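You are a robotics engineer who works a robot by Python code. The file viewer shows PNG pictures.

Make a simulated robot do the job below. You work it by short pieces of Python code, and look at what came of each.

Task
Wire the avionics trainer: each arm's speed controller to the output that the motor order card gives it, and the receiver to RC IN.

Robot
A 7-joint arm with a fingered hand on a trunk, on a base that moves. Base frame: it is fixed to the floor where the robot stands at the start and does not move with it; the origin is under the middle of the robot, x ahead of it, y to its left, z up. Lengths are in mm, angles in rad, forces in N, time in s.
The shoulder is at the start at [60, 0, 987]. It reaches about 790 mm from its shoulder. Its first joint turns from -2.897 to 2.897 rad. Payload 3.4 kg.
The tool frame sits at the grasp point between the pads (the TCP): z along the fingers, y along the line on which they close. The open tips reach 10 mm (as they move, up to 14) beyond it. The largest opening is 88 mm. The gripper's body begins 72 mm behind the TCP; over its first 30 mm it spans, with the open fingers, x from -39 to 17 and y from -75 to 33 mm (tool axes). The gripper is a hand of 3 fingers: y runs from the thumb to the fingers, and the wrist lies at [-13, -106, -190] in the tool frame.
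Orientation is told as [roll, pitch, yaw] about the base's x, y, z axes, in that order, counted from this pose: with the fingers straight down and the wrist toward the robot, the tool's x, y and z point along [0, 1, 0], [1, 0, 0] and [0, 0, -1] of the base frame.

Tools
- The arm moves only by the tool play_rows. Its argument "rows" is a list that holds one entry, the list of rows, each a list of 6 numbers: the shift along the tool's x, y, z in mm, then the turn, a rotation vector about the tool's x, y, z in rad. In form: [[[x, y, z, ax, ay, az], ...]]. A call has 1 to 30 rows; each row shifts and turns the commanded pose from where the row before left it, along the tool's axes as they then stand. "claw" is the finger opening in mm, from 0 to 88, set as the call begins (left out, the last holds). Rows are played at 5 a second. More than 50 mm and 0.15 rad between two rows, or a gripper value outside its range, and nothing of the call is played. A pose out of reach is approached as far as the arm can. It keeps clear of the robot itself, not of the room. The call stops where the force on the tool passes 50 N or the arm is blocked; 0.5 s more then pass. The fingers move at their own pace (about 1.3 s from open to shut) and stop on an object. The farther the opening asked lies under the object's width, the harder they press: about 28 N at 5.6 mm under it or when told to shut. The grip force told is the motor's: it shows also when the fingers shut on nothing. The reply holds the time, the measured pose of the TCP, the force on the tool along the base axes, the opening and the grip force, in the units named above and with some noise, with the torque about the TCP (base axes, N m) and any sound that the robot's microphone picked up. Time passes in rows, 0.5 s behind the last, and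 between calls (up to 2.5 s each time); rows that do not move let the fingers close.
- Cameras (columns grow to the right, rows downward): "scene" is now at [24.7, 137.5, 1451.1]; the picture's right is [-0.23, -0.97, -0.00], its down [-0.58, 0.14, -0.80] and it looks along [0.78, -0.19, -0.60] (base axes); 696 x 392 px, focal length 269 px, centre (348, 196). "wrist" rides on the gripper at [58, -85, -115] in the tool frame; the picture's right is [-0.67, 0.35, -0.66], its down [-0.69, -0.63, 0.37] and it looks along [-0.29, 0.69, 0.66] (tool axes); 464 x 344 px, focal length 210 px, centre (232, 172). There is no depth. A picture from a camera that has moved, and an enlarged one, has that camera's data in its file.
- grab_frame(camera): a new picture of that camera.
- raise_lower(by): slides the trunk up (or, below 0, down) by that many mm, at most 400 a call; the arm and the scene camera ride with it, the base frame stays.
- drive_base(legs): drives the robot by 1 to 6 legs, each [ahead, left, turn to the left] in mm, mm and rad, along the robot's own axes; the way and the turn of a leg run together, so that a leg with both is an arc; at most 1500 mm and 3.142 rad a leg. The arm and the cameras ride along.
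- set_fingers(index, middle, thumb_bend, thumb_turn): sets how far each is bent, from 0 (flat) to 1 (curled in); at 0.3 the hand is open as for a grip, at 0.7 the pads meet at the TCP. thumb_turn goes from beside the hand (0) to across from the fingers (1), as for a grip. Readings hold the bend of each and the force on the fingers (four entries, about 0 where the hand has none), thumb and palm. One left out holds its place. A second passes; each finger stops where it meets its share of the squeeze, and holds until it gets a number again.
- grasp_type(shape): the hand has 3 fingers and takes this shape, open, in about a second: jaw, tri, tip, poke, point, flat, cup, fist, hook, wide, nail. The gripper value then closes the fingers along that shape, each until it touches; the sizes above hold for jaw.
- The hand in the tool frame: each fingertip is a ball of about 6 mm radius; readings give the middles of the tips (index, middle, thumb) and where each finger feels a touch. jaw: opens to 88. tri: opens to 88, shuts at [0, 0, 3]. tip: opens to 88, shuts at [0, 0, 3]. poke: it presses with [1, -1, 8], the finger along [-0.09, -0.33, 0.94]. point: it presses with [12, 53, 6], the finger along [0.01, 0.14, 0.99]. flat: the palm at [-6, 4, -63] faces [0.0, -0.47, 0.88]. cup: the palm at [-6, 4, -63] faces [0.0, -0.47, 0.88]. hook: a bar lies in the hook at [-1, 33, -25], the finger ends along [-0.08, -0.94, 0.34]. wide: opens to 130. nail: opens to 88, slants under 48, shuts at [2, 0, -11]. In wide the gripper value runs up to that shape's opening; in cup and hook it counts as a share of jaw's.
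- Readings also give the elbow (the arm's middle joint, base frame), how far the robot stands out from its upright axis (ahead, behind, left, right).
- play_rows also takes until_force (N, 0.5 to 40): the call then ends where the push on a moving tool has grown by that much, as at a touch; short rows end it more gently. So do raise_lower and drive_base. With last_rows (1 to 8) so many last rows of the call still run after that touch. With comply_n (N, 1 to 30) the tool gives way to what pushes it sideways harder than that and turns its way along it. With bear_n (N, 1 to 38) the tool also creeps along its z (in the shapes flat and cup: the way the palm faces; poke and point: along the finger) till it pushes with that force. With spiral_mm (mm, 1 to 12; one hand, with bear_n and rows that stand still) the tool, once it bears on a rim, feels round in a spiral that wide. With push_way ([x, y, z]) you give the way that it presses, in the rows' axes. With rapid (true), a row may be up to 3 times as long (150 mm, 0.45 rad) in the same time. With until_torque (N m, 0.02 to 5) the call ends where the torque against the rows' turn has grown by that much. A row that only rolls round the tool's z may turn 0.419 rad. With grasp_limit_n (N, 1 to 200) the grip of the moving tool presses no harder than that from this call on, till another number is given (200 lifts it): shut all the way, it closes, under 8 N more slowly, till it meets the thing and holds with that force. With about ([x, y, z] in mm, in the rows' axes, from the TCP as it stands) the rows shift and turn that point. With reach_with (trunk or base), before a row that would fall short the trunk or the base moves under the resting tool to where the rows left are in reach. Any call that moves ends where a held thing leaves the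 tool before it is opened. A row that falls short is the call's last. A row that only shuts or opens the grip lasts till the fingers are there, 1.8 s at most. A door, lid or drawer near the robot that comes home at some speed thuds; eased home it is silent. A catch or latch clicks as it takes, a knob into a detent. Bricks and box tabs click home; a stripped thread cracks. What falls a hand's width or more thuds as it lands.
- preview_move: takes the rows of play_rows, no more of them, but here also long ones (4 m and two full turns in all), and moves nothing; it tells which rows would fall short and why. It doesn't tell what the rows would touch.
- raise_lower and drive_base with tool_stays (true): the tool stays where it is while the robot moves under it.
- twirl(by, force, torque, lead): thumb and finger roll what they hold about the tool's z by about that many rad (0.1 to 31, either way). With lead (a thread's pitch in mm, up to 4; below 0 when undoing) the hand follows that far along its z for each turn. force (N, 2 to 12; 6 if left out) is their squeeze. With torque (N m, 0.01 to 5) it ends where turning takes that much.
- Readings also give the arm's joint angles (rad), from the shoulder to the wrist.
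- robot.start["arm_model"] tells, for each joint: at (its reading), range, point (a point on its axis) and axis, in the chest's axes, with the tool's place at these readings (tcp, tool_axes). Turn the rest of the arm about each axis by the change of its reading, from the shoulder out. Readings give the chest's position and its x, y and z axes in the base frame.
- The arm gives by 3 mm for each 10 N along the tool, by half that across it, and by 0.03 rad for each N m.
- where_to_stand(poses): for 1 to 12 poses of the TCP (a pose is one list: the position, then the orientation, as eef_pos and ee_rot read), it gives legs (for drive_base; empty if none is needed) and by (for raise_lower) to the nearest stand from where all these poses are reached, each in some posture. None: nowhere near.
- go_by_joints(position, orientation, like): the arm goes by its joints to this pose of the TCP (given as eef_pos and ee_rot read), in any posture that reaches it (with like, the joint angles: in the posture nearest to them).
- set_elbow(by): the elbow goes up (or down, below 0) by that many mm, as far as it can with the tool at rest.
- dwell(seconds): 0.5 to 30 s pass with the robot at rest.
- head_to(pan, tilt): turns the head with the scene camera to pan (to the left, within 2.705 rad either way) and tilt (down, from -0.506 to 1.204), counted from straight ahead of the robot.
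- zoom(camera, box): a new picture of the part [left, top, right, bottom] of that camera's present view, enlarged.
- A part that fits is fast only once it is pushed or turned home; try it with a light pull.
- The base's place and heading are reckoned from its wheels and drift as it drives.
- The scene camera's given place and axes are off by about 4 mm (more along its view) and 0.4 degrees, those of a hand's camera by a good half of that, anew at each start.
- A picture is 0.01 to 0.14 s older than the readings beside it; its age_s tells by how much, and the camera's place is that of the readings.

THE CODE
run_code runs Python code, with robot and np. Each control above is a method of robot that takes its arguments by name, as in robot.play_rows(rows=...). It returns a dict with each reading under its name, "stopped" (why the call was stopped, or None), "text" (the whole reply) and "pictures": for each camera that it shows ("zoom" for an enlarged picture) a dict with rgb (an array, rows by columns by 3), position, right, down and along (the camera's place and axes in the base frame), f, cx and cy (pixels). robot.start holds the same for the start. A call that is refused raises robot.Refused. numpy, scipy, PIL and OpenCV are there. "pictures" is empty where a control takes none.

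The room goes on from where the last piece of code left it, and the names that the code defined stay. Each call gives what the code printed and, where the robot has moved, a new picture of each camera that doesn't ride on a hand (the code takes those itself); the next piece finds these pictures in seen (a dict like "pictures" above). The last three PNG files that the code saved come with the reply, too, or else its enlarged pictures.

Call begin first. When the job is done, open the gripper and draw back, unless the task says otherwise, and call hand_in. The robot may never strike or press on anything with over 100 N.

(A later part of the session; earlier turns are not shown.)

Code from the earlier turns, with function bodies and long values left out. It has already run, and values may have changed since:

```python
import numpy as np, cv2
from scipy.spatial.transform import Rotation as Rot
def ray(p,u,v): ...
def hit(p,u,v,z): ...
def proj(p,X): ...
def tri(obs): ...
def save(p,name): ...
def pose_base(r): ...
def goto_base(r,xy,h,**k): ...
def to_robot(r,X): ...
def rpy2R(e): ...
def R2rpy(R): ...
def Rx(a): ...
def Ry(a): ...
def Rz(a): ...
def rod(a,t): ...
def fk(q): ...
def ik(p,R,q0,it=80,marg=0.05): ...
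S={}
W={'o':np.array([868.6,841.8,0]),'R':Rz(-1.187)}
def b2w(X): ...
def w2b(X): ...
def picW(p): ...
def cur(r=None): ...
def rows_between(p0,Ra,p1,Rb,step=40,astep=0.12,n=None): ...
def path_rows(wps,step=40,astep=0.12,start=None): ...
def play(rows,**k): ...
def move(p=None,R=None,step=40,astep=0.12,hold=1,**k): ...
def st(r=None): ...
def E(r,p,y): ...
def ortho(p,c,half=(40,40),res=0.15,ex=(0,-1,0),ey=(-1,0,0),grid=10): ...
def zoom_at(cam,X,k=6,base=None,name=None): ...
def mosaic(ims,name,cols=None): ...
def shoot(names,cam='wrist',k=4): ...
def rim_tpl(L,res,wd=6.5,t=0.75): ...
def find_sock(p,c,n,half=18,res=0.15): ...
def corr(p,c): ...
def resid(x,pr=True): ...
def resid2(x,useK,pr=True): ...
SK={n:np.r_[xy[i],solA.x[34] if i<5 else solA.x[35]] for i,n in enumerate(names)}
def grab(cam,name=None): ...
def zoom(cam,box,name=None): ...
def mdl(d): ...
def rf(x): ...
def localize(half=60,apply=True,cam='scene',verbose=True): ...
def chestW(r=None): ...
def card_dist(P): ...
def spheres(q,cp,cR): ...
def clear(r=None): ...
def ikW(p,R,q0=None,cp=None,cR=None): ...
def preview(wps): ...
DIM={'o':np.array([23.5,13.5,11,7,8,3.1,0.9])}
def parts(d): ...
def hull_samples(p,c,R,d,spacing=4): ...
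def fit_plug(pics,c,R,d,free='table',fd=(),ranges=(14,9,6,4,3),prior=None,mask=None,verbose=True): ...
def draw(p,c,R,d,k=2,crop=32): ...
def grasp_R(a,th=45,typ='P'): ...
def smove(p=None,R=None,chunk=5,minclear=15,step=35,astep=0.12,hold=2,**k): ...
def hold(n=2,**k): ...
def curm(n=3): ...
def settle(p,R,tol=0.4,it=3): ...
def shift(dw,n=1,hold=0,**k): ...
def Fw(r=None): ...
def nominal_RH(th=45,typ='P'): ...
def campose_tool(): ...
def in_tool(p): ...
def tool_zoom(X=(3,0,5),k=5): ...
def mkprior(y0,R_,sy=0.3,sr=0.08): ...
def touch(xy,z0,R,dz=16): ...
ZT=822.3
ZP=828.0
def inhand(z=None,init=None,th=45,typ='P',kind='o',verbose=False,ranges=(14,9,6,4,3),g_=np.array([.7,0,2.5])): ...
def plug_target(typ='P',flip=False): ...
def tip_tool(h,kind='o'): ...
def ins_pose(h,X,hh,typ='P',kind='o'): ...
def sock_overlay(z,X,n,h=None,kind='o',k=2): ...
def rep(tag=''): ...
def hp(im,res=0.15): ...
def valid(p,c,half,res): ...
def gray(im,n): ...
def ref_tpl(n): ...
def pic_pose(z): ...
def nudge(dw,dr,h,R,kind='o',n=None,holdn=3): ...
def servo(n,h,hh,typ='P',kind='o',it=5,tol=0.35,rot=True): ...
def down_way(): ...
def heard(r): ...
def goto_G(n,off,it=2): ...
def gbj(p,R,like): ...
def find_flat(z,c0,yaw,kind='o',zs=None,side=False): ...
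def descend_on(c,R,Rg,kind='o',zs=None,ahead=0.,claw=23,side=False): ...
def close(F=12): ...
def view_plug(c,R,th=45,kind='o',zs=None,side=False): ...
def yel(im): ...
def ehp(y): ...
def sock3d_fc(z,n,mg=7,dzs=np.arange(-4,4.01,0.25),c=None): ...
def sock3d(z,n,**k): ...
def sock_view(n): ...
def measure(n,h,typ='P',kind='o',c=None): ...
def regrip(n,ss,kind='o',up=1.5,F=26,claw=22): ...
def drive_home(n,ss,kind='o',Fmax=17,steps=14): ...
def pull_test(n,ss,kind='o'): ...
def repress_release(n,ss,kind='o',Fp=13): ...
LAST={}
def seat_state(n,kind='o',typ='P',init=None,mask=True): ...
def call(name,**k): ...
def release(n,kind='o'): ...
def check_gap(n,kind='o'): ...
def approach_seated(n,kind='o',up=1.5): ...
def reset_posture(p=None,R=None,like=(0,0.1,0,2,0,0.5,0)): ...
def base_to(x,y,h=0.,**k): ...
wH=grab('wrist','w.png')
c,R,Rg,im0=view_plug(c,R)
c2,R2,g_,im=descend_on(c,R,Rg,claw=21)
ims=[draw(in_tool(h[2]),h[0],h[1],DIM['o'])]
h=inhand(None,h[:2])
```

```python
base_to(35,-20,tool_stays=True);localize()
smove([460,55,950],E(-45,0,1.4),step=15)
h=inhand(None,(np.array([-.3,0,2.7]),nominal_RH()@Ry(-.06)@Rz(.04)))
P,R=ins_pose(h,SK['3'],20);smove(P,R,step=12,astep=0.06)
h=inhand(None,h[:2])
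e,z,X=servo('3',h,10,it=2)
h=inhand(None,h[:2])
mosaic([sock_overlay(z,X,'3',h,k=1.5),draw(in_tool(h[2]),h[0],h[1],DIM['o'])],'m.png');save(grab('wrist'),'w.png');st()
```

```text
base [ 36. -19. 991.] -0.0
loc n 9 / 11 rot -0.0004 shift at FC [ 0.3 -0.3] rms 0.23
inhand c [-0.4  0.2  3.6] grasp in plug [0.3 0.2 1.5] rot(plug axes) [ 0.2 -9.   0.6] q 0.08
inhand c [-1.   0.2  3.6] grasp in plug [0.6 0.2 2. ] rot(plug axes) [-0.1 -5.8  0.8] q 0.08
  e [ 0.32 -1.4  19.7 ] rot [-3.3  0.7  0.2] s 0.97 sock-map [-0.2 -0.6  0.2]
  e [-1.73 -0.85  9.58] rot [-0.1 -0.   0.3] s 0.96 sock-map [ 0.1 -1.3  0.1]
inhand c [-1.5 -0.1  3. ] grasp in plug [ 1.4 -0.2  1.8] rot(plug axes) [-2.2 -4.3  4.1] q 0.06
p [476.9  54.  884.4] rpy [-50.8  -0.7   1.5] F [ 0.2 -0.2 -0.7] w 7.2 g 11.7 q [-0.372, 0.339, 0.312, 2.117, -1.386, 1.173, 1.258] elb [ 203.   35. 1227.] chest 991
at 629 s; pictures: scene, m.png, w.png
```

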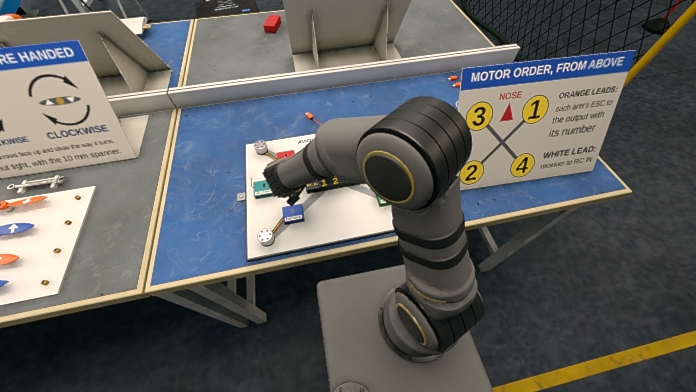

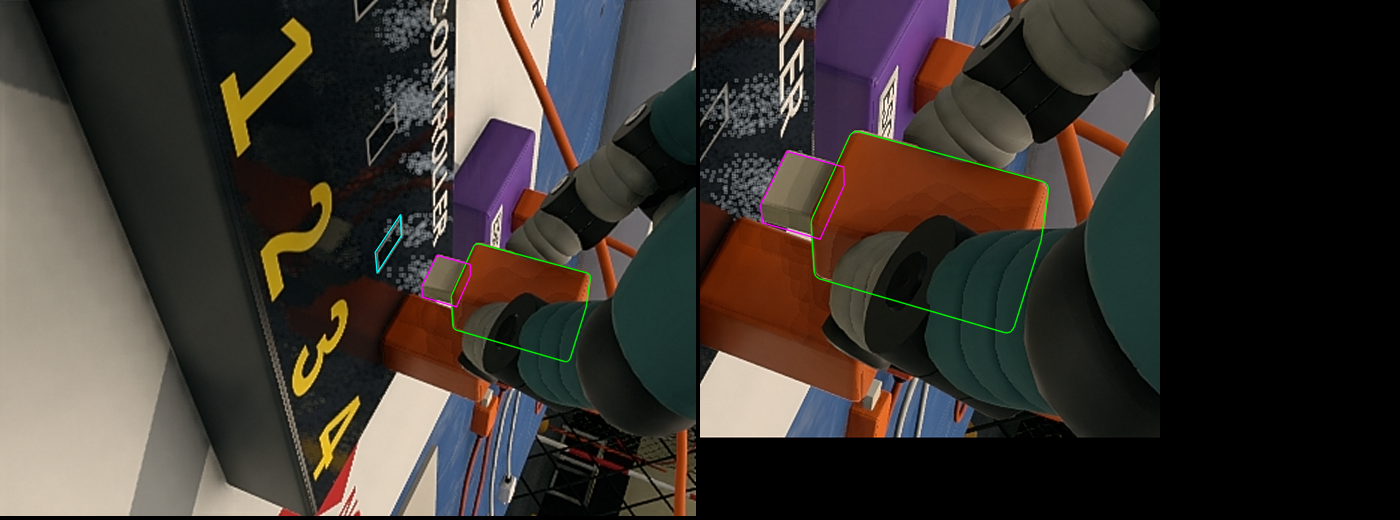

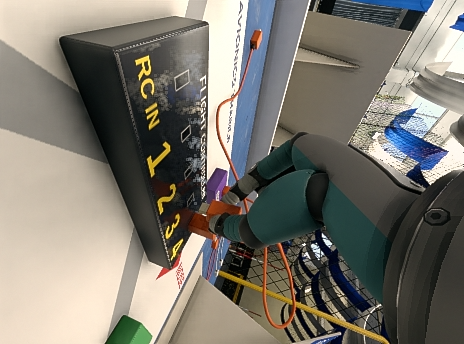

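```python
def enter(n,h,kind='o'):
    e,z,X=servo(n,h,3,kind=kind,it=3,rot=False)
    h=inhand(None,h[:2],kind=kind,ranges=(9,6,4,3))
    e,z,X=servo(n,h,2.0,kind=kind,it=4,rot=False)
    r=shift([0,0,-6],n=6,until_force=2.5);r=hold(3)
    LAST.pop(n,None);ss=seat_state(n,kind,init=h[:2]);return ss,h
def ease_in(n,ss,kind='o',steps=8,gap=3.9,Fm=8.5):
    ims=[ss['im']]
    for i in range(steps):
        if ss['F'][2]>Fm or ss['gap']<gap:break
        off=ss['off'];F=ss['F'];r=shift([np.clip(-0.3*off[0]+0.15*F[0],-.7,.7),np.clip(-0.5*off[1],-.8,.8),-1.0 if F[2]<6.5 else -0.5],hold=3)
        ss=seat_state(n,kind,init=ss['h']);ims.append(ss['im'])
    return ss,ims
ss,h=enter('3',h);im0=ss['im']
ss,ims=ease_in('3',ss,steps=5)
mosaic([im0,ims[-1],ss['z']['rgb']],'m.png');st()
```

```text
e [-3.13 -1.21 10.42] rot [-1.8  3.3  2.1] s 0.96 sock-map [ 0.1 -1.3  0.1]
  e [0.81 0.34 3.45] rot [-1.8  3.4  2.2] s 0.95 sock-map [-1.2  1.   0.2]
  e [0.34 0.03 3.16] rot [-1.8  3.4  2.2] s 0.95 sock-map [-1.2  1.1  0.2]
inhand c [-0.  -0.   2.4] grasp in plug [0.6 0.  0.5] rot(plug axes) [-0.8  7.7 -4.2] q 0.06
  e [ 3.17 -2.27  2.93] rot [-13.5  -5.2   1.1] s 0.95 sock-map [-1.2  1.1  0.2]
  e [-0.74  0.67  2.62] rot [-13.5  -5.2   1.1] s 0.95 sock-map [-0.8  0.7  0. ]
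  e [-0.08  0.06  1.71] rot [-13.5  -5.3   1. ] s 0.95 sock-map [-1.  -0.2  1.5]
STOPPED play_rows stopped in row 4: the force on the tool changed by as much as was aske
  gap 6.8 c-X [-0.4  1.3 18.4] tilt [-3.2 -2.1 -1.9] G-X [-2.2  4.3 19.1] s 0.94 q 0.04 F [-0.7  0.4  2.2] g 12.0 []
  gap 6.6 c-X [ 0.1  0.2 18.2] tilt [ 0.2 -0.4 -1.2] G-X [-1.9  3.4 18.5] s 0.95 q 0.04 F [-0.6  0.6  3.2] g 12.3 []
  gap 6.7 c-X [-0.2  0.4 18.3] tilt [-0.8 -1.3 -1.2] G-X [-2.2  3.6 18.4] s 0.94 q 0.04 F [0.6 0.5 3.8] g 11.9 []
  gap 6.7 c-X [-0.1  0.2 18.4] tilt [-0.5 -0.4 -0.5] G-X [-2.   3.2 17.7] s 0.94 q 0.03 F [1.1 1.  5.5] g 12.2 []
  gap 6.1 c-X [-0.1  0.3 17.8] tilt [-2.9  2.1 -0.3] G-X [-1.9  3.  16.8] s 0.94 q 0.03 F [1.  0.7 4.7] g 11.4 []
  gap 5.8 c-X [ 0.3  0.8 17.5] tilt [-4.3  2.8  0.2] G-X [-1.6  3.4 15.7] s 0.93 q 0.03 F [1.7 1.2 6.3] g 12.1 []
p [477.2  57.3 871.4] rpy [-50.9  -1.    1.7] F [2.4 1.2 6.7] w 8.3 g 12.1 q [-0.386, 0.382, 0.307, 2.112, -1.408, 1.178, 1.302] elb [ 210.   40. 1222.] chest 991
at 641 s; pictures: scene, m.png
```

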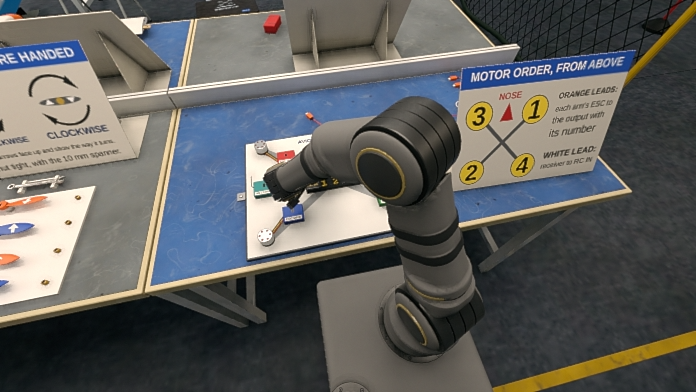

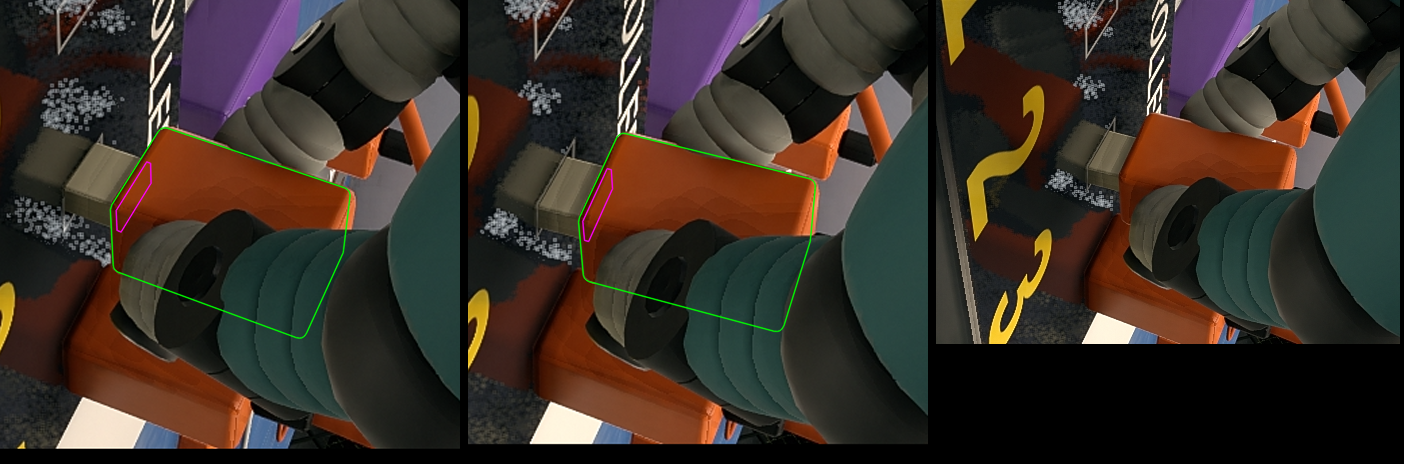

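```python
ss,ims=ease_in('3',ss,steps=7)
mosaic([ims[len(ims)//2],ims[-1],ss['z']['rgb']],'m.png');st()
```

```text
gap 5.4 c-X [ 1.   0.5 17. ] tilt [-3.   4.8  0.3] G-X [-0.8  2.9 15.1] s 0.93 q 0.03 F [1.3 1.2 6.9] g 11.8 []
  gap 5.5 c-X [ 0.6  0.5 17.1] tilt [-3.1  3.6  0.3] G-X [-1.   2.9 15.3] s 0.93 q 0.03 F [1.2 1.4 7. ] g 11.6 []
  gap 5.4 c-X [ 0.6  0.5 17. ] tilt [-3.   3.5  0.3] G-X [-1.   2.7 15. ] s 0.92 q 0.03 F [1.9 1.5 8.3] g 11.8 []
  gap 5.3 c-X [ 0.6  0.5 17. ] tilt [-2.8  3.4  0.2] G-X [-0.9  2.7 15. ] s 0.93 q 0.03 F [1.5 1.3 8.7] g 12.3 []
p [478.2  56.4 870.8] rpy [-50.9  -1.    1.6] F [1.6 1.  9.1] w 8.0 g 12.3 q [-0.384, 0.384, 0.305, 2.112, -1.412, 1.176, 1.304] elb [ 210.   33. 1220.] chest 991
at 645 s; pictures: scene, m.png
```

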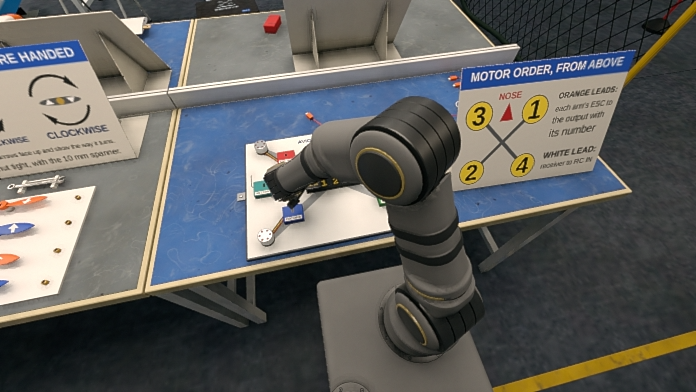

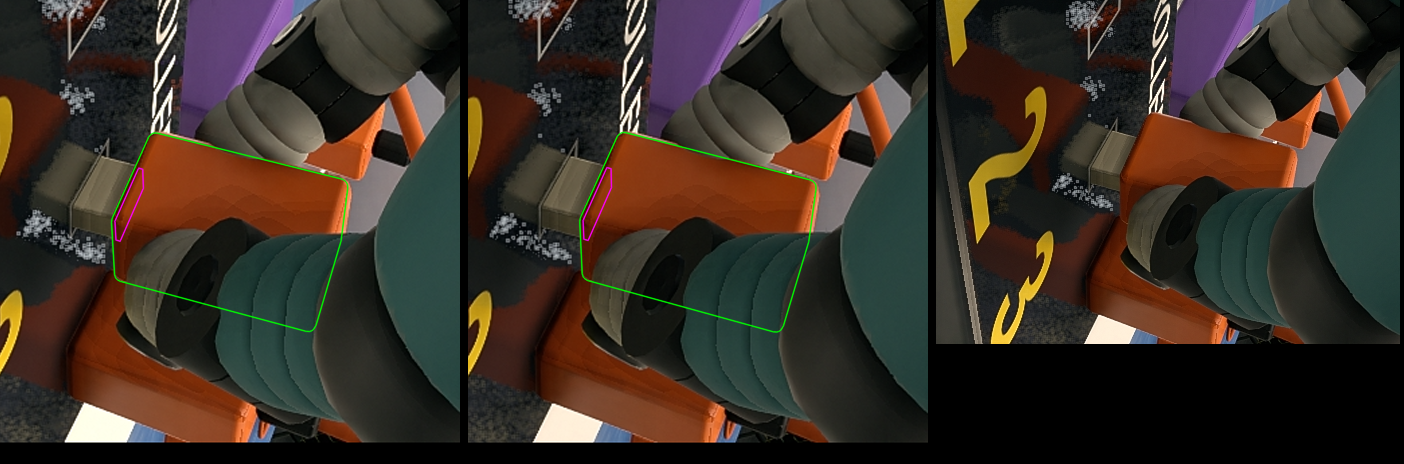

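```python
shift([-0.8,-1.2,1.0],hold=3);ss=seat_state('3',init=ss['h']);ims=[ss['im']]
for i in range(7):
    t=np.degrees(Rot.from_matrix(LAST['3'][1]@plug_target().T).as_rotvec())
    r=shift([np.clip(-0.15*(t[1]-0.5),-.7,.7),np.clip(0.25*(t[0]-0.5),-.8,.8),-0.9 if ss['F'][2]<8 else 0],hold=3)
    ss=seat_state('3',init=ss['h']);ims.append(ss['im'])
    if ss['gap']<4.0 or ss['F'][2]>10.5:break
mosaic([ims[0],ims[-1],ss['z']['rgb']],'m.png');st()
```

```text
gap 5.3 c-X [-0.   0.3 17. ] tilt [-2.1  1.2  0.1] G-X [-1.1  1.7 15.4] s 0.92 q 0.03 F [1.7 1.9 8. ] g 11.4 []
  gap 4.0 c-X [-0.6 -0.8 15.6] tilt [ 1.6 -0.8  0. ] G-X [-1.6  0.8 14.2] s 0.93 q 0.03 F [1.3 1.9 8.9] g 11.3 []
p [476.7  54.8 869.5] rpy [-50.9  -1.1   1.8] F [1.8 1.1 8.6] w 8.0 g 11.3 q [-0.382, 0.382, 0.304, 2.119, -1.415, 1.171, 1.307] elb [ 210.   36. 1224.] chest 991
at 647 s; pictures: scene, m.png
```

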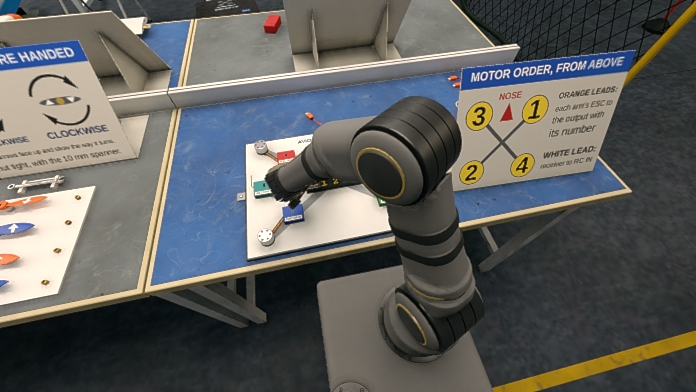

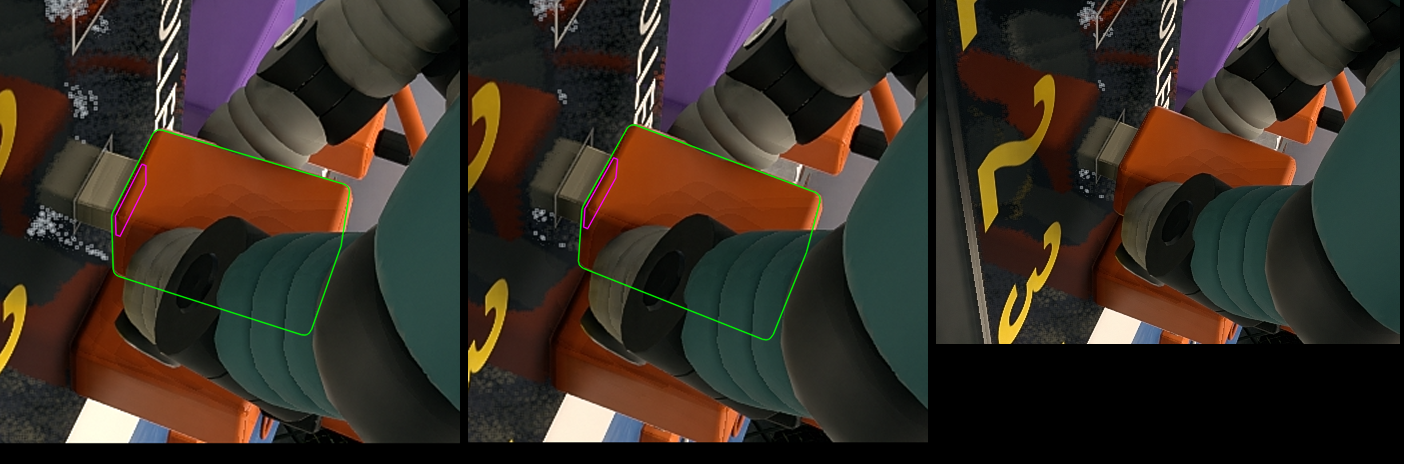

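```python
def ease_in(n,ss,kind='o',steps=10,gap=3.2,Fm=10.5):
    ims=[ss['im']]
    for i in range(steps):
        if ss['F'][2]>Fm or ss['gap']<gap or ss['G'][2]<ss['gap']+7.5:break
        t=np.degrees(Rot.from_matrix(LAST[n][1]@plug_target().T).as_rotvec())
        r=shift([np.clip(-0.15*(t[1]-0.5),-.7,.7),np.clip(0.22*(t[0]-0.3),-.8,.8),-1.0 if ss['F'][2]<7 else (-0.6 if ss['F'][2]<9 else 0)],hold=3)
        ss=seat_state(n,kind,init=ss['h']);ims.append(ss['im'])
    return ss,ims
ss,ims=ease_in('3',ss,steps=3)
ss,im=regrip('3',ss)
ss,ims=drive_home('3',ss)
z,im2=release('3')
mosaic([im,ims[-1],im2],'m.png');st()
```

```text
gap 3.9 c-X [-0.3 -1.2 15.5] tilt [ 3.1  0.3 -0. ] G-X [-1.6  0.8 14.1] s 0.93 q 0.03 F [1.3 1.9 8.4] g 11.7 []
  gap 3.4 c-X [-0.2 -0.1 15.1] tilt [-0.5  0.5 -0.2] G-X [-1.3  1.5 13.3] s 0.9 q 0.03 F [1.  1.4 9.4] g 11.6 []
  gap 3.4 c-X [-0.2 -0.1 15.1] tilt [-0.6  0.5 -0.2] G-X [-1.4  1.7 13.3] s 0.9 q 0.03 F [1.4 1.7 9.7] g 12.0 []
  regrip dG [ 1.7 -0.7  2.1]
  regrip dG [0.2 0.5 1. ]
  gap 3.7 c-X [-1.1 -0.5 15.3] tilt [ 2.1 -2.3  0.2] G-X [ 0.1  0.3 16.4] s 0.96 q 0.04 F [ 0.4  0.2 -0.1] g 0.1 []
  gap 3.4 c-X [ 0.5 -0.9 15.1] tilt [2.8 2.8 0. ] G-X [ 0.1  0.3 16. ] s 0.96 q 0.02 F [0.7 0.1 0.2] g 26.2 []
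  gap 3.6 c-X [ 0.2 -0.2 15.3] tilt [ 0.6  2.2 -0.3] G-X [ 0.3  0.5 15.5] s 0.96 q 0.03 F [ 0.6 -0.5  0.1] g 26.0 []
  gap 3.8 c-X [ 0.1  0.6 15.4] tilt [-2.1  1.7 -0.2] G-X [ 0.3  1.1 15.2] s 0.95 q 0.03 F [ 1.5 -0.7  3.2] g 26.0 []
  gap 3.7 c-X [ 0.1  0.6 15.3] tilt [-2.   1.6  0. ] G-X [ 0.3  0.9 14.7] s 0.95 q 0.03 F [ 1.4 -0.4  5.4] g 26.3 []
  gap 3.6 c-X [ 0.2  0.4 15.2] tilt [-1.5  1.8  0.2] G-X [-0.   1.  14.4] s 0.96 q 0.03 F [ 1.6 -0.   7.8] g 25.7 []
   >> ['heard: snap'] t 662.9
  gap 1.6 c-X [-0.3  0.8 13.2] tilt [-3.   0.1 -0.4] G-X [-0.2  1.  12.8] s 0.95 q 0.03 F [ 1.4 -0.1  7.2] g 25.8 ['heard: snap']
  gap 0.1 c-X [-0.4  0.1 11.8] tilt [-0.7 -0.5 -1. ] G-X [-0.5  0.5 11.6] s 0.95 q 0.03 F [0.8 0.1 7. ] g 26.2 []
  gap 0.1 c-X [-0.3 -0.  11.8] tilt [-0.2 -0.  -0.6] G-X [-0.4  0.4 11.3] s 0.95 q 0.03 F [ 1.5  0.9 10.1] g 25.7 []
  gap 0.0 c-X [-0.2 -0.  11.7] tilt [ 0.1 -0.1 -0.6] G-X [-0.3  0.4 10.8] s 0.95 q 0.04 F [ 0.9  1.1 12.9] g 25.8 []
  gap -0.0 c-X [-0.1 -0.1 11.6] tilt [-0.5  0.3 -0.5] G-X [-0.2  0.8 10.3] s 0.94 q 0.02 F [-1.3 -0.1 15.7] g 26.2 []
  gap 0.1 c-X [-0.1 -0.  11.7] tilt [-0.4  0.2 -0. ] G-X [-0.5  1.1  9.6] s 0.95 q 0.02 F [ 0.2  0.2 18.3] g 25.6 []
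released gap 0.0 0.97 0.05
p [477.6  65.4 880.1] rpy [-44.7  -0.1   1.1] F [ 0.3 -0.8 -0.8] w 24.9 g 0.0 q [-0.351, 0.307, 0.319, 2.107, -1.323, 1.091, 1.25] elb [ 197.   27. 1231.] chest 991
at 674 s; pictures: scene, m.png
```

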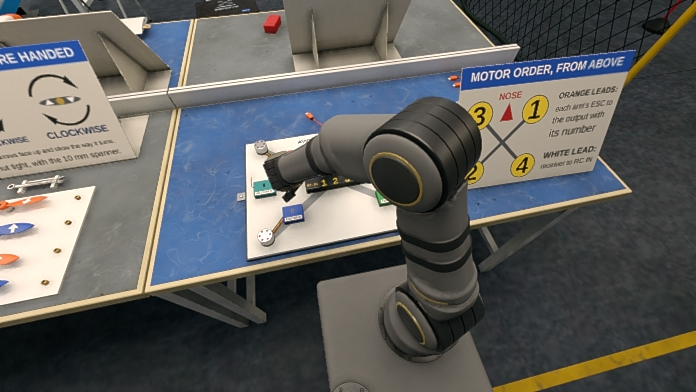

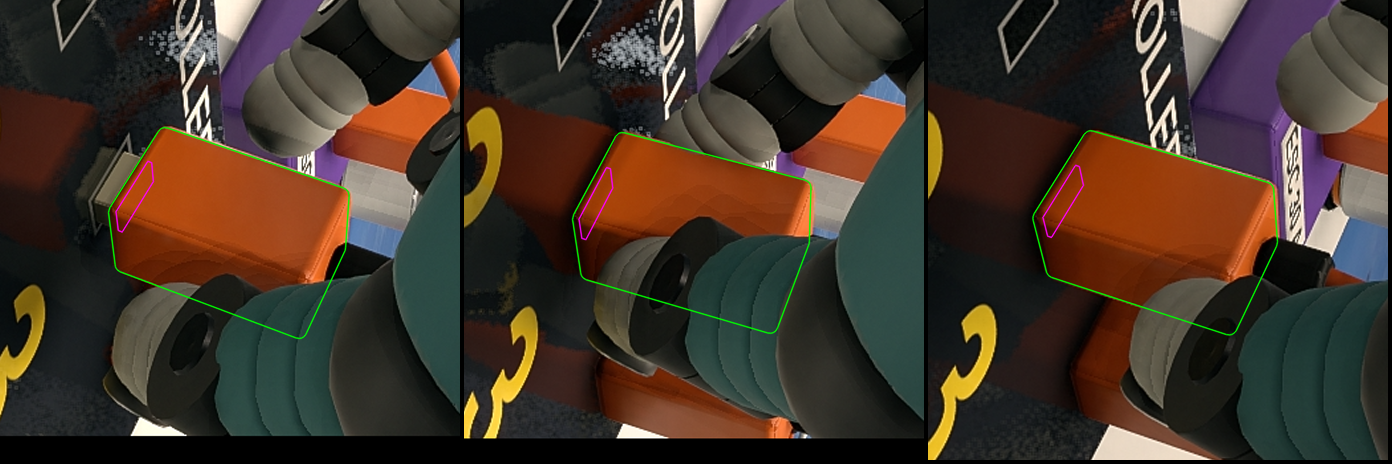

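```python
p,Rt=cur();shift(-Rt[:,2]*45+[0,0,10],n=4,hold=2);w_a=grab('wrist')
shift([0,30,90],n=4,hold=2);w_b=grab('wrist')
smove([430,250,1080],E(-10,0,20));st()
r=call('set_elbow',by=-80);st()
zS=zoom('scene',[240,70,460,240],'z.png')
mosaic([w_a['rgb'],w_b['rgb'],grab('wrist')['rgb']],'m.png')
```

```text
p [ 430.2  250.1 1078.5] rpy [-10.    0.1  19.9] F [-0.1  0.7  0.7] w 24.9 g 0.1 q [-0.384, -0.024, 0.447, 1.649, -0.476, 1.033, 0.572] elb [ 114.    5. 1249.] chest 991
p [ 430.2  249.9 1078.4] rpy [-10.    0.1  19.9] F [-0.4  0.4  0.1] w 24.9 g 0.0 q [0.833, -0.384, 1.361, 1.651, 0.084, 0.969, 0.197] elb [  61.   66. 1235.] chest 991
at 682 s; pictures: scene, z.png, m.png
```

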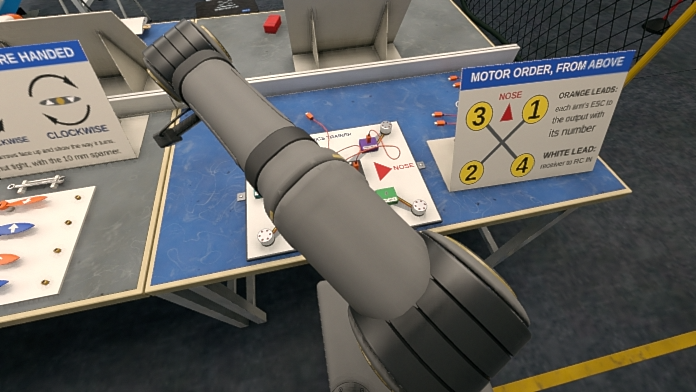

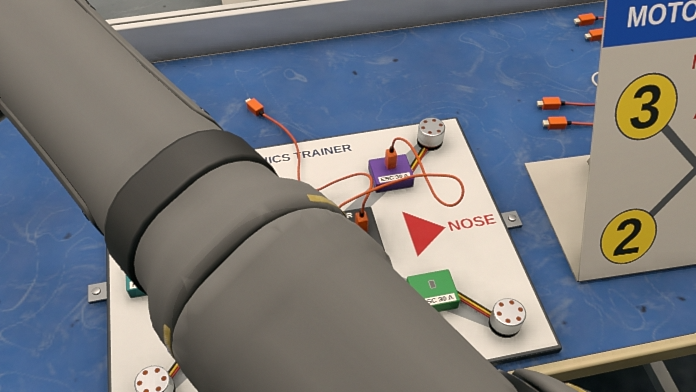

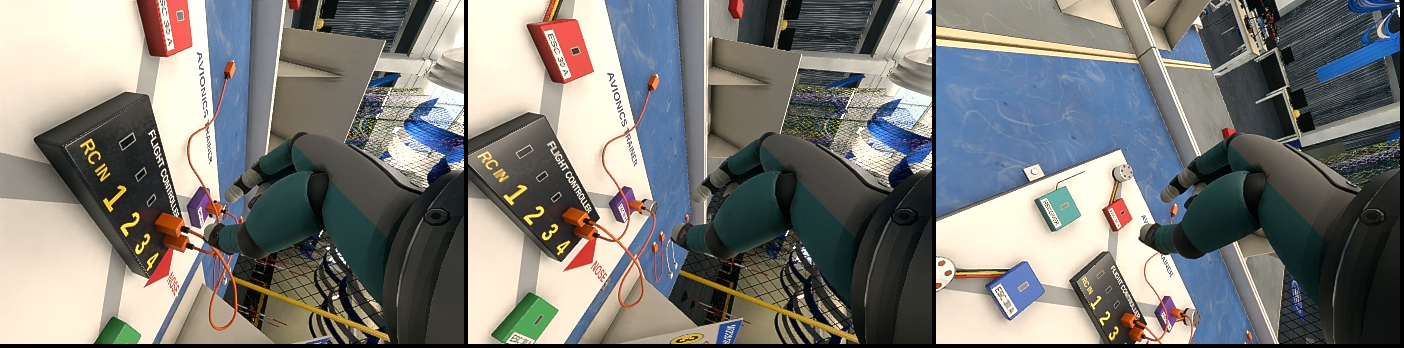

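```python
smove([440,100,1150],E(0,0,0))
reset_posture([450,-60,1180],E(0,-20,0))
r=call('raise_lower',by=80);st()
base_to(-170,-20);r=call('head_to',pan=-1.4,tilt=0.8);sR=grab('scene','a.png')
for q in [(348,100),(348,196),(200,100),(500,100)]: print(q,hit(sR,*q,0))
```

```text
p [ 449.4  -61.1 1180.2] rpy [  0.1 -20.1  -0.2] F [0.2 0.8 0.2] w 24.9 g 0.0 q [0.061, -0.539, -0.124, 1.927, 0.15, 0.773, -0.25] elb [  -8.  -16. 1233.] chest 991
p [ 449.   -60.6 1259.5] rpy [  0.1 -20.1  -0.3] F [0.3 0.2 0.4] w 24.9 g 0.2 q [0.031, -0.541, -0.141, 1.925, 0.124, 0.773, -0.23] elb [ -10.  -21. 1311.] chest 1071
base [-174.  -20. 1071.] -0.0
(348, 100) [  336.857 -2971.243     0.   ]
(348, 196) [   50.785 -1388.091     0.   ]
(200, 100) [ 2093.014 -2660.194     0.   ]
(500, 100) [-1459.466 -3289.406    -0.   ]
at 690 s; pictures: scene, a.png
```

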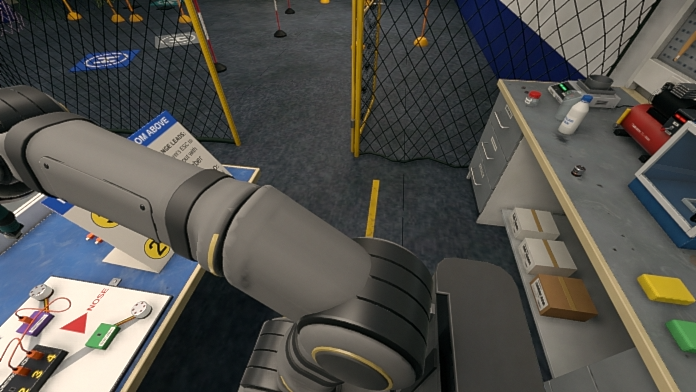

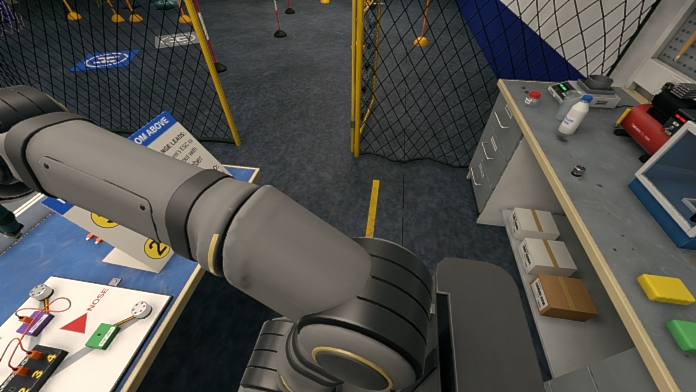

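```python
for q in [(357,156),(238,146),(420,162),(468,168),(150,140),(478,222)]: print(q,hit(sR,*q,0))
print('table corner',hit(sR,259,168,823), S['r']['stands out'])
```

```text
(357, 156) [   60.454 -1906.801     0.   ]
(238, 146) [ 1210.085 -1860.596     0.   ]
(420, 162) [ -508.709 -1919.438     0.   ]
(468, 168) [ -920.957 -1908.436     0.   ]
(150, 140) [ 2112.973 -1802.002     0.   ]
(478, 222) [ -915.121 -1296.477     0.   ]
table corner [ 287.388 -693.709  823.   ] [443.0, 278.0, 271.0, 273.0]
at 690 s; pictures: none, as the robot has not moved
```

```python
base_to(-170,-1200,np.pi/2)
base_to(750,-1180,np.pi/2)
r=call('head_to',pan=0.0,tilt=0.85);sEnd=grab('scene')
```

```text
base [ -176. -1214.  1072.] 1.543
base [  757. -1185.  1071.] 1.562
at 707 s; pictures: scene
```

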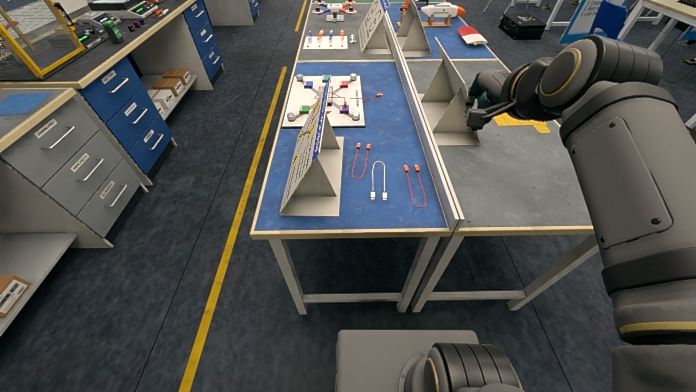

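```python
res=localize(half=80)
sEnd=grab('scene');zE=zoom('scene',[270,120,470,240],'z.png')
mosaic([ortho(zE,[660,-430,ZT+3],(290,260),0.7,grid=50)],'o.png');print(chestW())
```

```text
localize failed ['tra', 'c1', 'c3', 'c4']
(array([  756.886, -1185.228,  1071.4  ]), array([[ 0.01 , -1.   , -0.   ],
       [ 1.   ,  0.01 , -0.001],
       [ 0.001, -0.   ,  1.   ]]))
at 707 s; pictures: z.png, o.png
```

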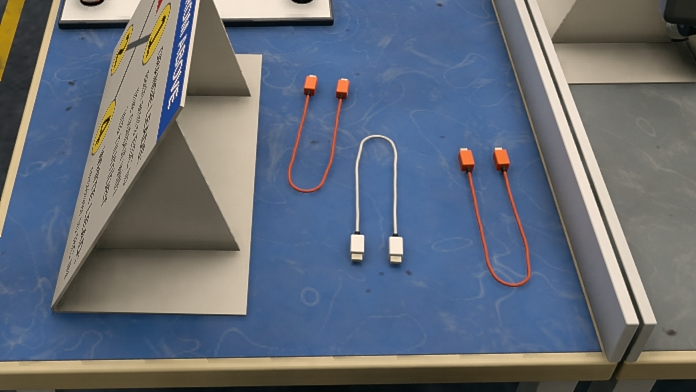

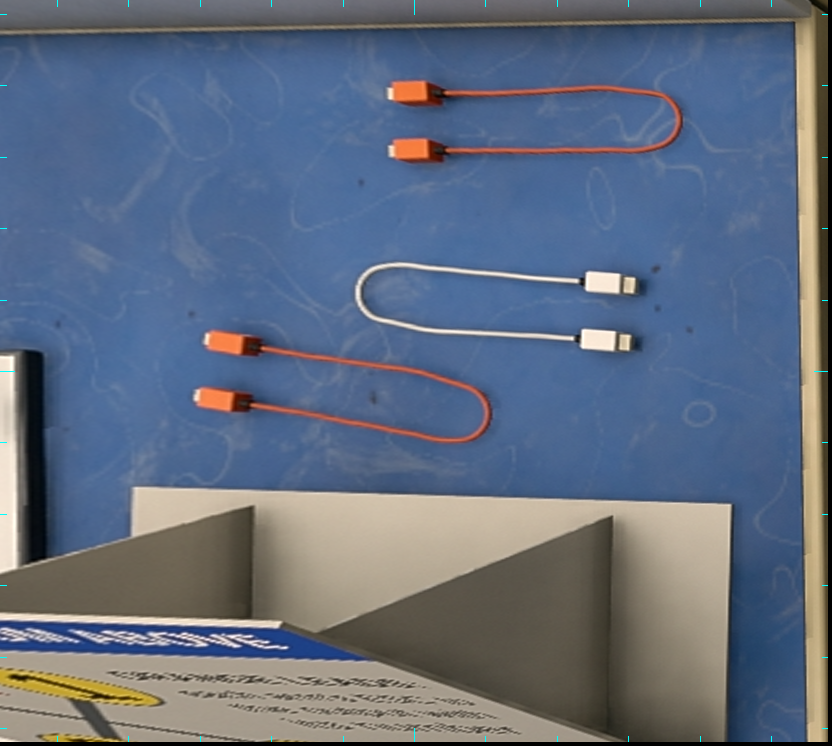

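```python
def shiftW(d): W['o']=W['o']-W['R']@np.array([d[0],d[1],0.])
shiftW((-8,15))
r=call('raise_lower',by=-60)
base_to(770,-990,np.pi/2);st()
sEnd=grab('scene');zE=zoom_at('scene',[740,-430,ZT],2.2,sEnd)
mosaic([ortho(zE,[740,-430,ZP],(230,160),0.6,grid=50)],'o.png')
```

```text
base [ 772. -989. 1013.] 1.562
p [ 816.6 -575.3 1200.4] rpy [  0.1 -20.1  89.4] F [-0.5  0.2  0.7] w 24.9 g 0.1 q [0.03, -0.543, -0.141, 1.932, 0.124, 0.77, -0.23] elb [  774. -1035.  1253.] chest 1013
at 710 s; pictures: scene, o.png
```

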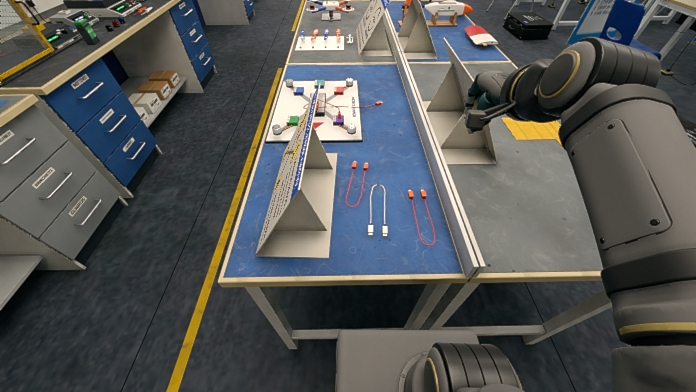

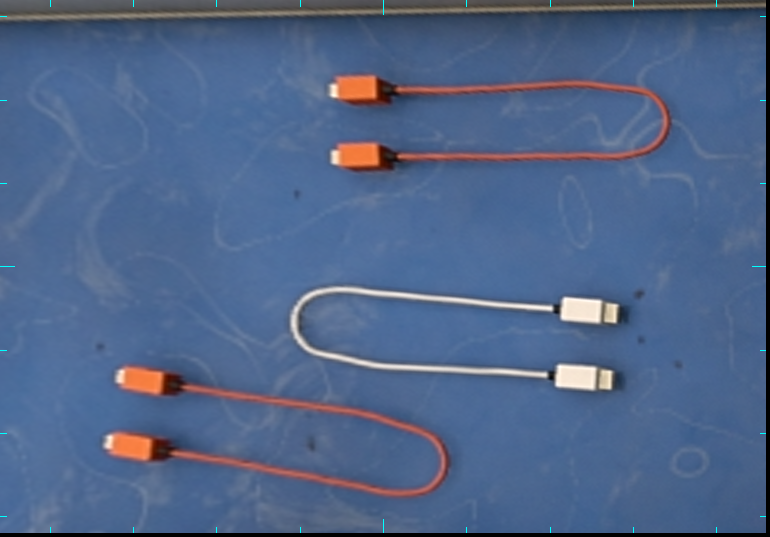

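```python
cE,RE=find_flat(zoom_at('scene',[806,-418.6,ZP],6),[806,-418.6],np.pi/2)
Rg=grasp_R(RE[:,0],47)
q=S['r']['joint angles']
for P,Rr in [([810,-520,1050],E(15,0,45)),([806,-480,930],Rg),(cE,Rg)]:
    q,ok=ikW(P,Rr,q);s=spheres(q,*chestW());print(ok,q,(card_dist(s[:,:3])-s[:,3]).min().round())
hold(2,claw=22)
smove([810,-520,1050],E(15,0,45));st()
smove([806,-480,930],Rg);st();print(clear())
c,R,Rg,im0=view_plug(cE,RE,47);st();print(clear())
c2,R2,g_,im=descend_on(c,R,Rg,claw=21)
mosaic([im0,im],'m.png')
```

```text
fit n 57 med 0.12 inl 0.95
plug [ 805.6 -419.5  828. ] yaw 91.7
True [ 0.573 -0.234  0.491  2.028 -0.212  0.685  0.928] 193.0
True [ 1.65  -0.689  1.738  2.264 -0.755  0.249  2.855] 85.0
True [ 2.015 -1.101  2.063  1.989 -0.557  0.099  2.952] 23.0
p [ 809.  -521.  1050.4] rpy [14.9  0.1 45. ] F [-0.3 -0.3 -0.5] w 21.6 g 0.0 q [0.522, -0.223, 0.449, 2.021, -0.239, 0.695, 0.949] elb [ 748. -947. 1273.] chest 1013
p [ 808.2 -480.8  929.6] rpy [47.  -0.1  1.7] F [0.  0.6 0. ] w 21.6 g 0.1 q [1.077, 1.203, 1.587, 2.265, -2.201, 1.735, 3.009] elb [ 973. -786. 1108.] chest 1013
(112, 15)
fit n 116 med 0.05 inl 0.97
plug [ 803.8 -416.6  828. ] yaw 91.6
p [ 804.  -454.1  857.3] rpy [47.1  0.2  1.5] F [-0.9 -0.2  0.6] w 21.6 g 0.0 q [0.965, 1.435, 1.401, 2.147, -2.468, 1.744, 3.014] elb [ 968. -756. 1045.] chest 1014
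(100, 15)
STOPPED play_rows stopped in row 19: the force on the tool changed by as much as was ask
down F [-0.4 -0.1  1.6] [0.0, 0.0, 0.0, 0.1, 1.3, 0.1] z 828.8 aim 830.3
grasp in plug [ 2.1 -0.6  0.3] plug [ 803.7 -417.6  828. ] q 0.03 yaw err -0.8
at 728 s; pictures: scene, m.png
```

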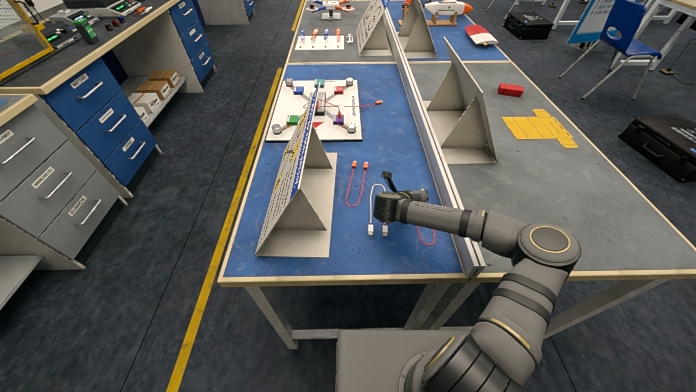

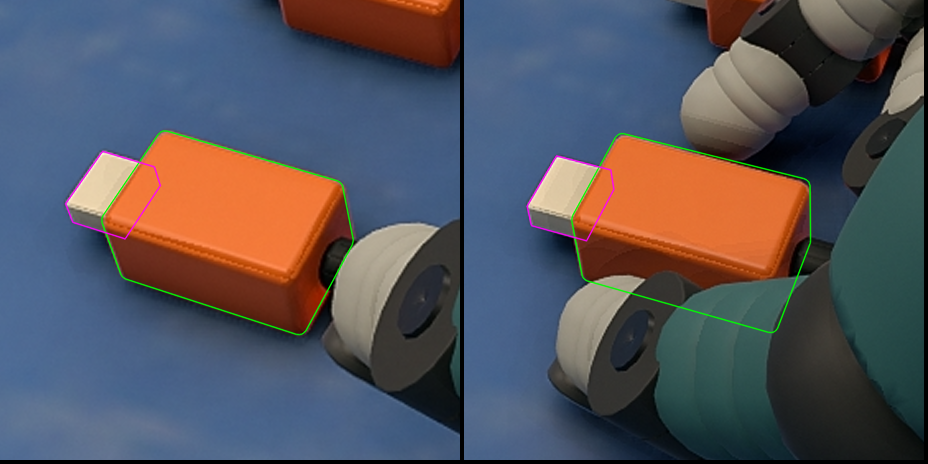

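```python
shift([0,0,1.0]);shift(-R2[:,0]*2.2,hold=1);shift([0,0,-0.7],hold=2)
close(12);shift([0,-3,25],n=3,hold=2);st()
h=inhand(init=(np.array([-.5,0,2.5]),nominal_RH()@Ry(.035)));ims=[draw(in_tool(h[2]),h[0],h[1],DIM['o'])]
def chk(wps,q=None,**k):
    q=S['r']['joint angles'] if q is None else q
    for P,Rr in wps:
        q,ok=ikW(P,Rr,q,**k);s=spheres(q,*chestW());print('   ik',ok,q.round(2),(card_dist(s[:,:3])-s[:,3]).min().round())
smove([800,-450,950],E(45,0,20),step=20,astep=0.08);st()
smove([790,-460,1060],E(50,0,70),step=20,astep=0.08);st();print(clear())
h=inhand(None,h[:2])
chk([([770,-470,1150],E(80,0,90)),([760,-480,1260],E(110,0,90)),([760,-480,1280],E(125,0,90))])
mosaic(ims+[draw(in_tool(h[2]),h[0],h[1],DIM['o'])],'m.png')
```

```text
closed 12.5 [4.5, 0.1, 0.0, 0.0, 4.5, 0.1]
p [ 804.6 -425.9  856.9] rpy [47.   0.2  1.6] F [ 0.4 -0.2 -0.9] w 12.5 g 5.3 q [0.906, 1.424, 1.395, 2.025, -2.454, 1.686, 2.979] elb [ 956. -744. 1042.] chest 1012
inhand c [0.  0.1 2.6] grasp in plug [0.4 0.1 0.6] rot(plug axes) [0.2 0.8 2.2] q 0.04
p [ 799.3 -450.   948.2] rpy [45.  -0.3 20. ] F [-0.7  0.8 -0.4] w 12.9 g 5.5 q [1.211, 1.295, 1.696, 2.229, -2.255, 1.463, 2.606] elb [ 995. -812. 1086.] chest 1011
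p [ 791.9 -457.3 1060.2] rpy [50.   0.2 69.8] F [-0.2  0.1 -0.1] w 12.9 g 5.3 q [1.412, 1.545, 2.049, 1.95, -1.499, 0.983, 1.257] elb [1023. -863. 1034.] chest 1014
(231, 22)
inhand c [0.5 0.  3. ] grasp in plug [-0.2  0.   0.6] rot(plug axes) [ 0.7 -6.2 -0.2] q 0.03
   ik True [ 1.22  1.79  2.25  1.7  -1.04  0.99  0.93] 229.0
   ik True [ 1.15  1.84  2.33  1.77 -0.95  0.64  1.23] 269.0
   ik True [ 1.12  1.91  2.3   1.86 -0.97  0.39  1.35] 269.0
at 740 s; pictures: scene, m.png
```

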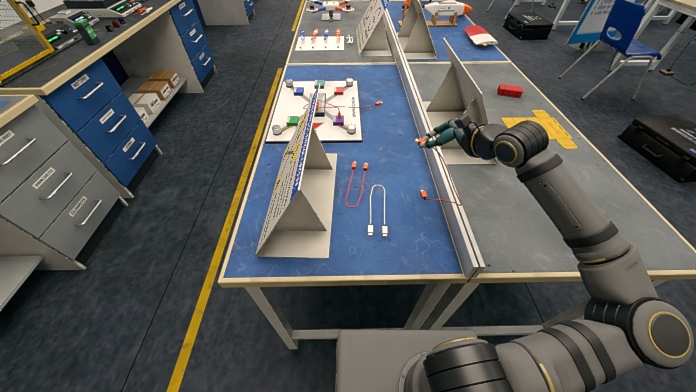

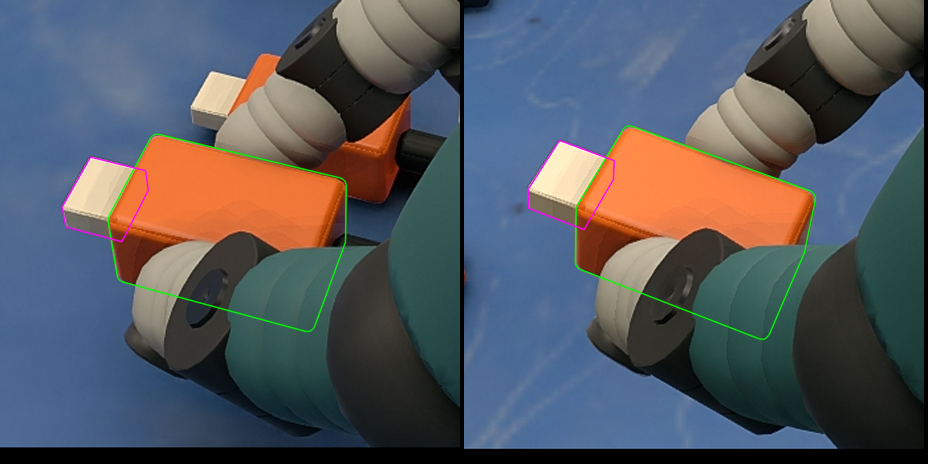

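```python
r=hold(4,claw=0,grasp_limit_n=13);print(r['grasp_force'],r['finger forces'])
smove([760,-465,1150],E(85,0,85),step=20,astep=0.1);st()
smove([745,-480,1270],E(120,0,90),step=20,astep=0.1);st()
h=inhand(None,h[:2])
r=call('set_elbow',by=150);st()
h=inhand(None,h[:2])
mosaic([draw(in_tool(h[2]),h[0],h[1],DIM['o']),grab('wrist')['rgb']],'m.png')
```

```text
6.1 [4.6, 0.1, 0.0, 0.1, 4.5, 0.0]
p [ 759.6 -466.4 1150.4] rpy [85.1 -0.2 85.2] F [-0.1 -0.6 -0.1] w 12.8 g 5.6 q [1.302, 1.751, 2.149, 1.81, -1.018, 0.771, 1.025] elb [1016. -834.  978.] chest 1007
p [ 743.5 -479.3 1270.6] rpy [119.9   0.3  89.9] F [-0.2  0.5 -0.6] w 12.4 g 6.5 q [1.201, 1.77, 2.201, 1.854, -0.752, 0.351, 1.199] elb [1005. -810.  976.] chest 1010
inhand c [ 0.4 -0.1  2.8] grasp in plug [-0.  -0.1  0.4] rot(plug axes) [-0.4 -4.5  1.4] q 0.04
p [ 741.5 -479.1 1270. ] rpy [119.9   0.3  89.9] F [-0.  -0.9 -0.9] w 12.5 g 6.2 q [1.319, 1.67, 2.037, 1.899, -0.131, 0.272, 0.649] elb [1021. -837. 1020.] chest 1032
inhand c [ 0.9 -0.3  2.9] grasp in plug [-0.4 -0.3  0.2] rot(plug axes) [ 1.  -4.9 -0.9] q 0.04
at 750 s; pictures: scene, m.png
```

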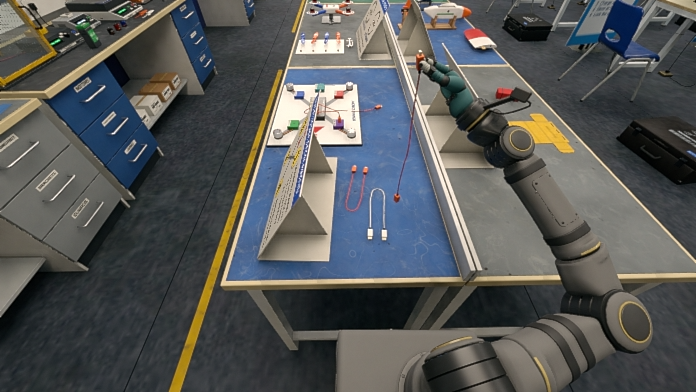

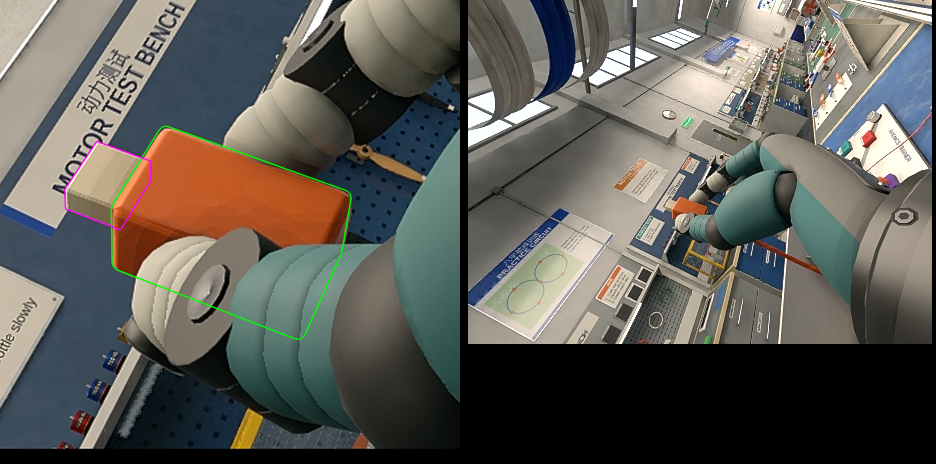

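```python
smove(None,E(132,0,90),astep=0.06)
def go_front():
    cp=chestW()[0];base_to(cp[0],-1230,np.pi/2)
    base_to(-220,-1230,0.)
    base_to(-220,120,0.)
    call('head_to',pan=-0.1,tilt=0.8);st()
go_front()
res=localize(half=80);print(chestW()[0])
h=inhand(None,h[:2])
```

```text
base [  771. -1227.  1034.] 1.561
base [ -225. -1233.  1031.] 0.033
base [-204.  128. 1033.] -0.007
p [ 306.2  156.5 1269.4] rpy [132.   -0.2   0.2] F [ 0.6  0.4 -0.6] w 12.4 g 5.9 q [1.227, 1.883, 2.072, 1.974, -0.127, 0.134, 0.586] elb [ -35. -102.  970.] chest 1033
loc n 15 / 15 rot -0.0267 shift at FC [ 29.7 -30.9] rms 0.36
[-172.532  115.077 1033.4  ]
inhand c [ 0.5 -0.2  3.1] grasp in plug [-0.2 -0.2  0.5] rot(plug axes) [-0.9 -3.9  0.1] q 0.06
at 772 s; pictures: scene, 1503_zoom.png, 1504_zoom.png, 1505_zoom.png
```

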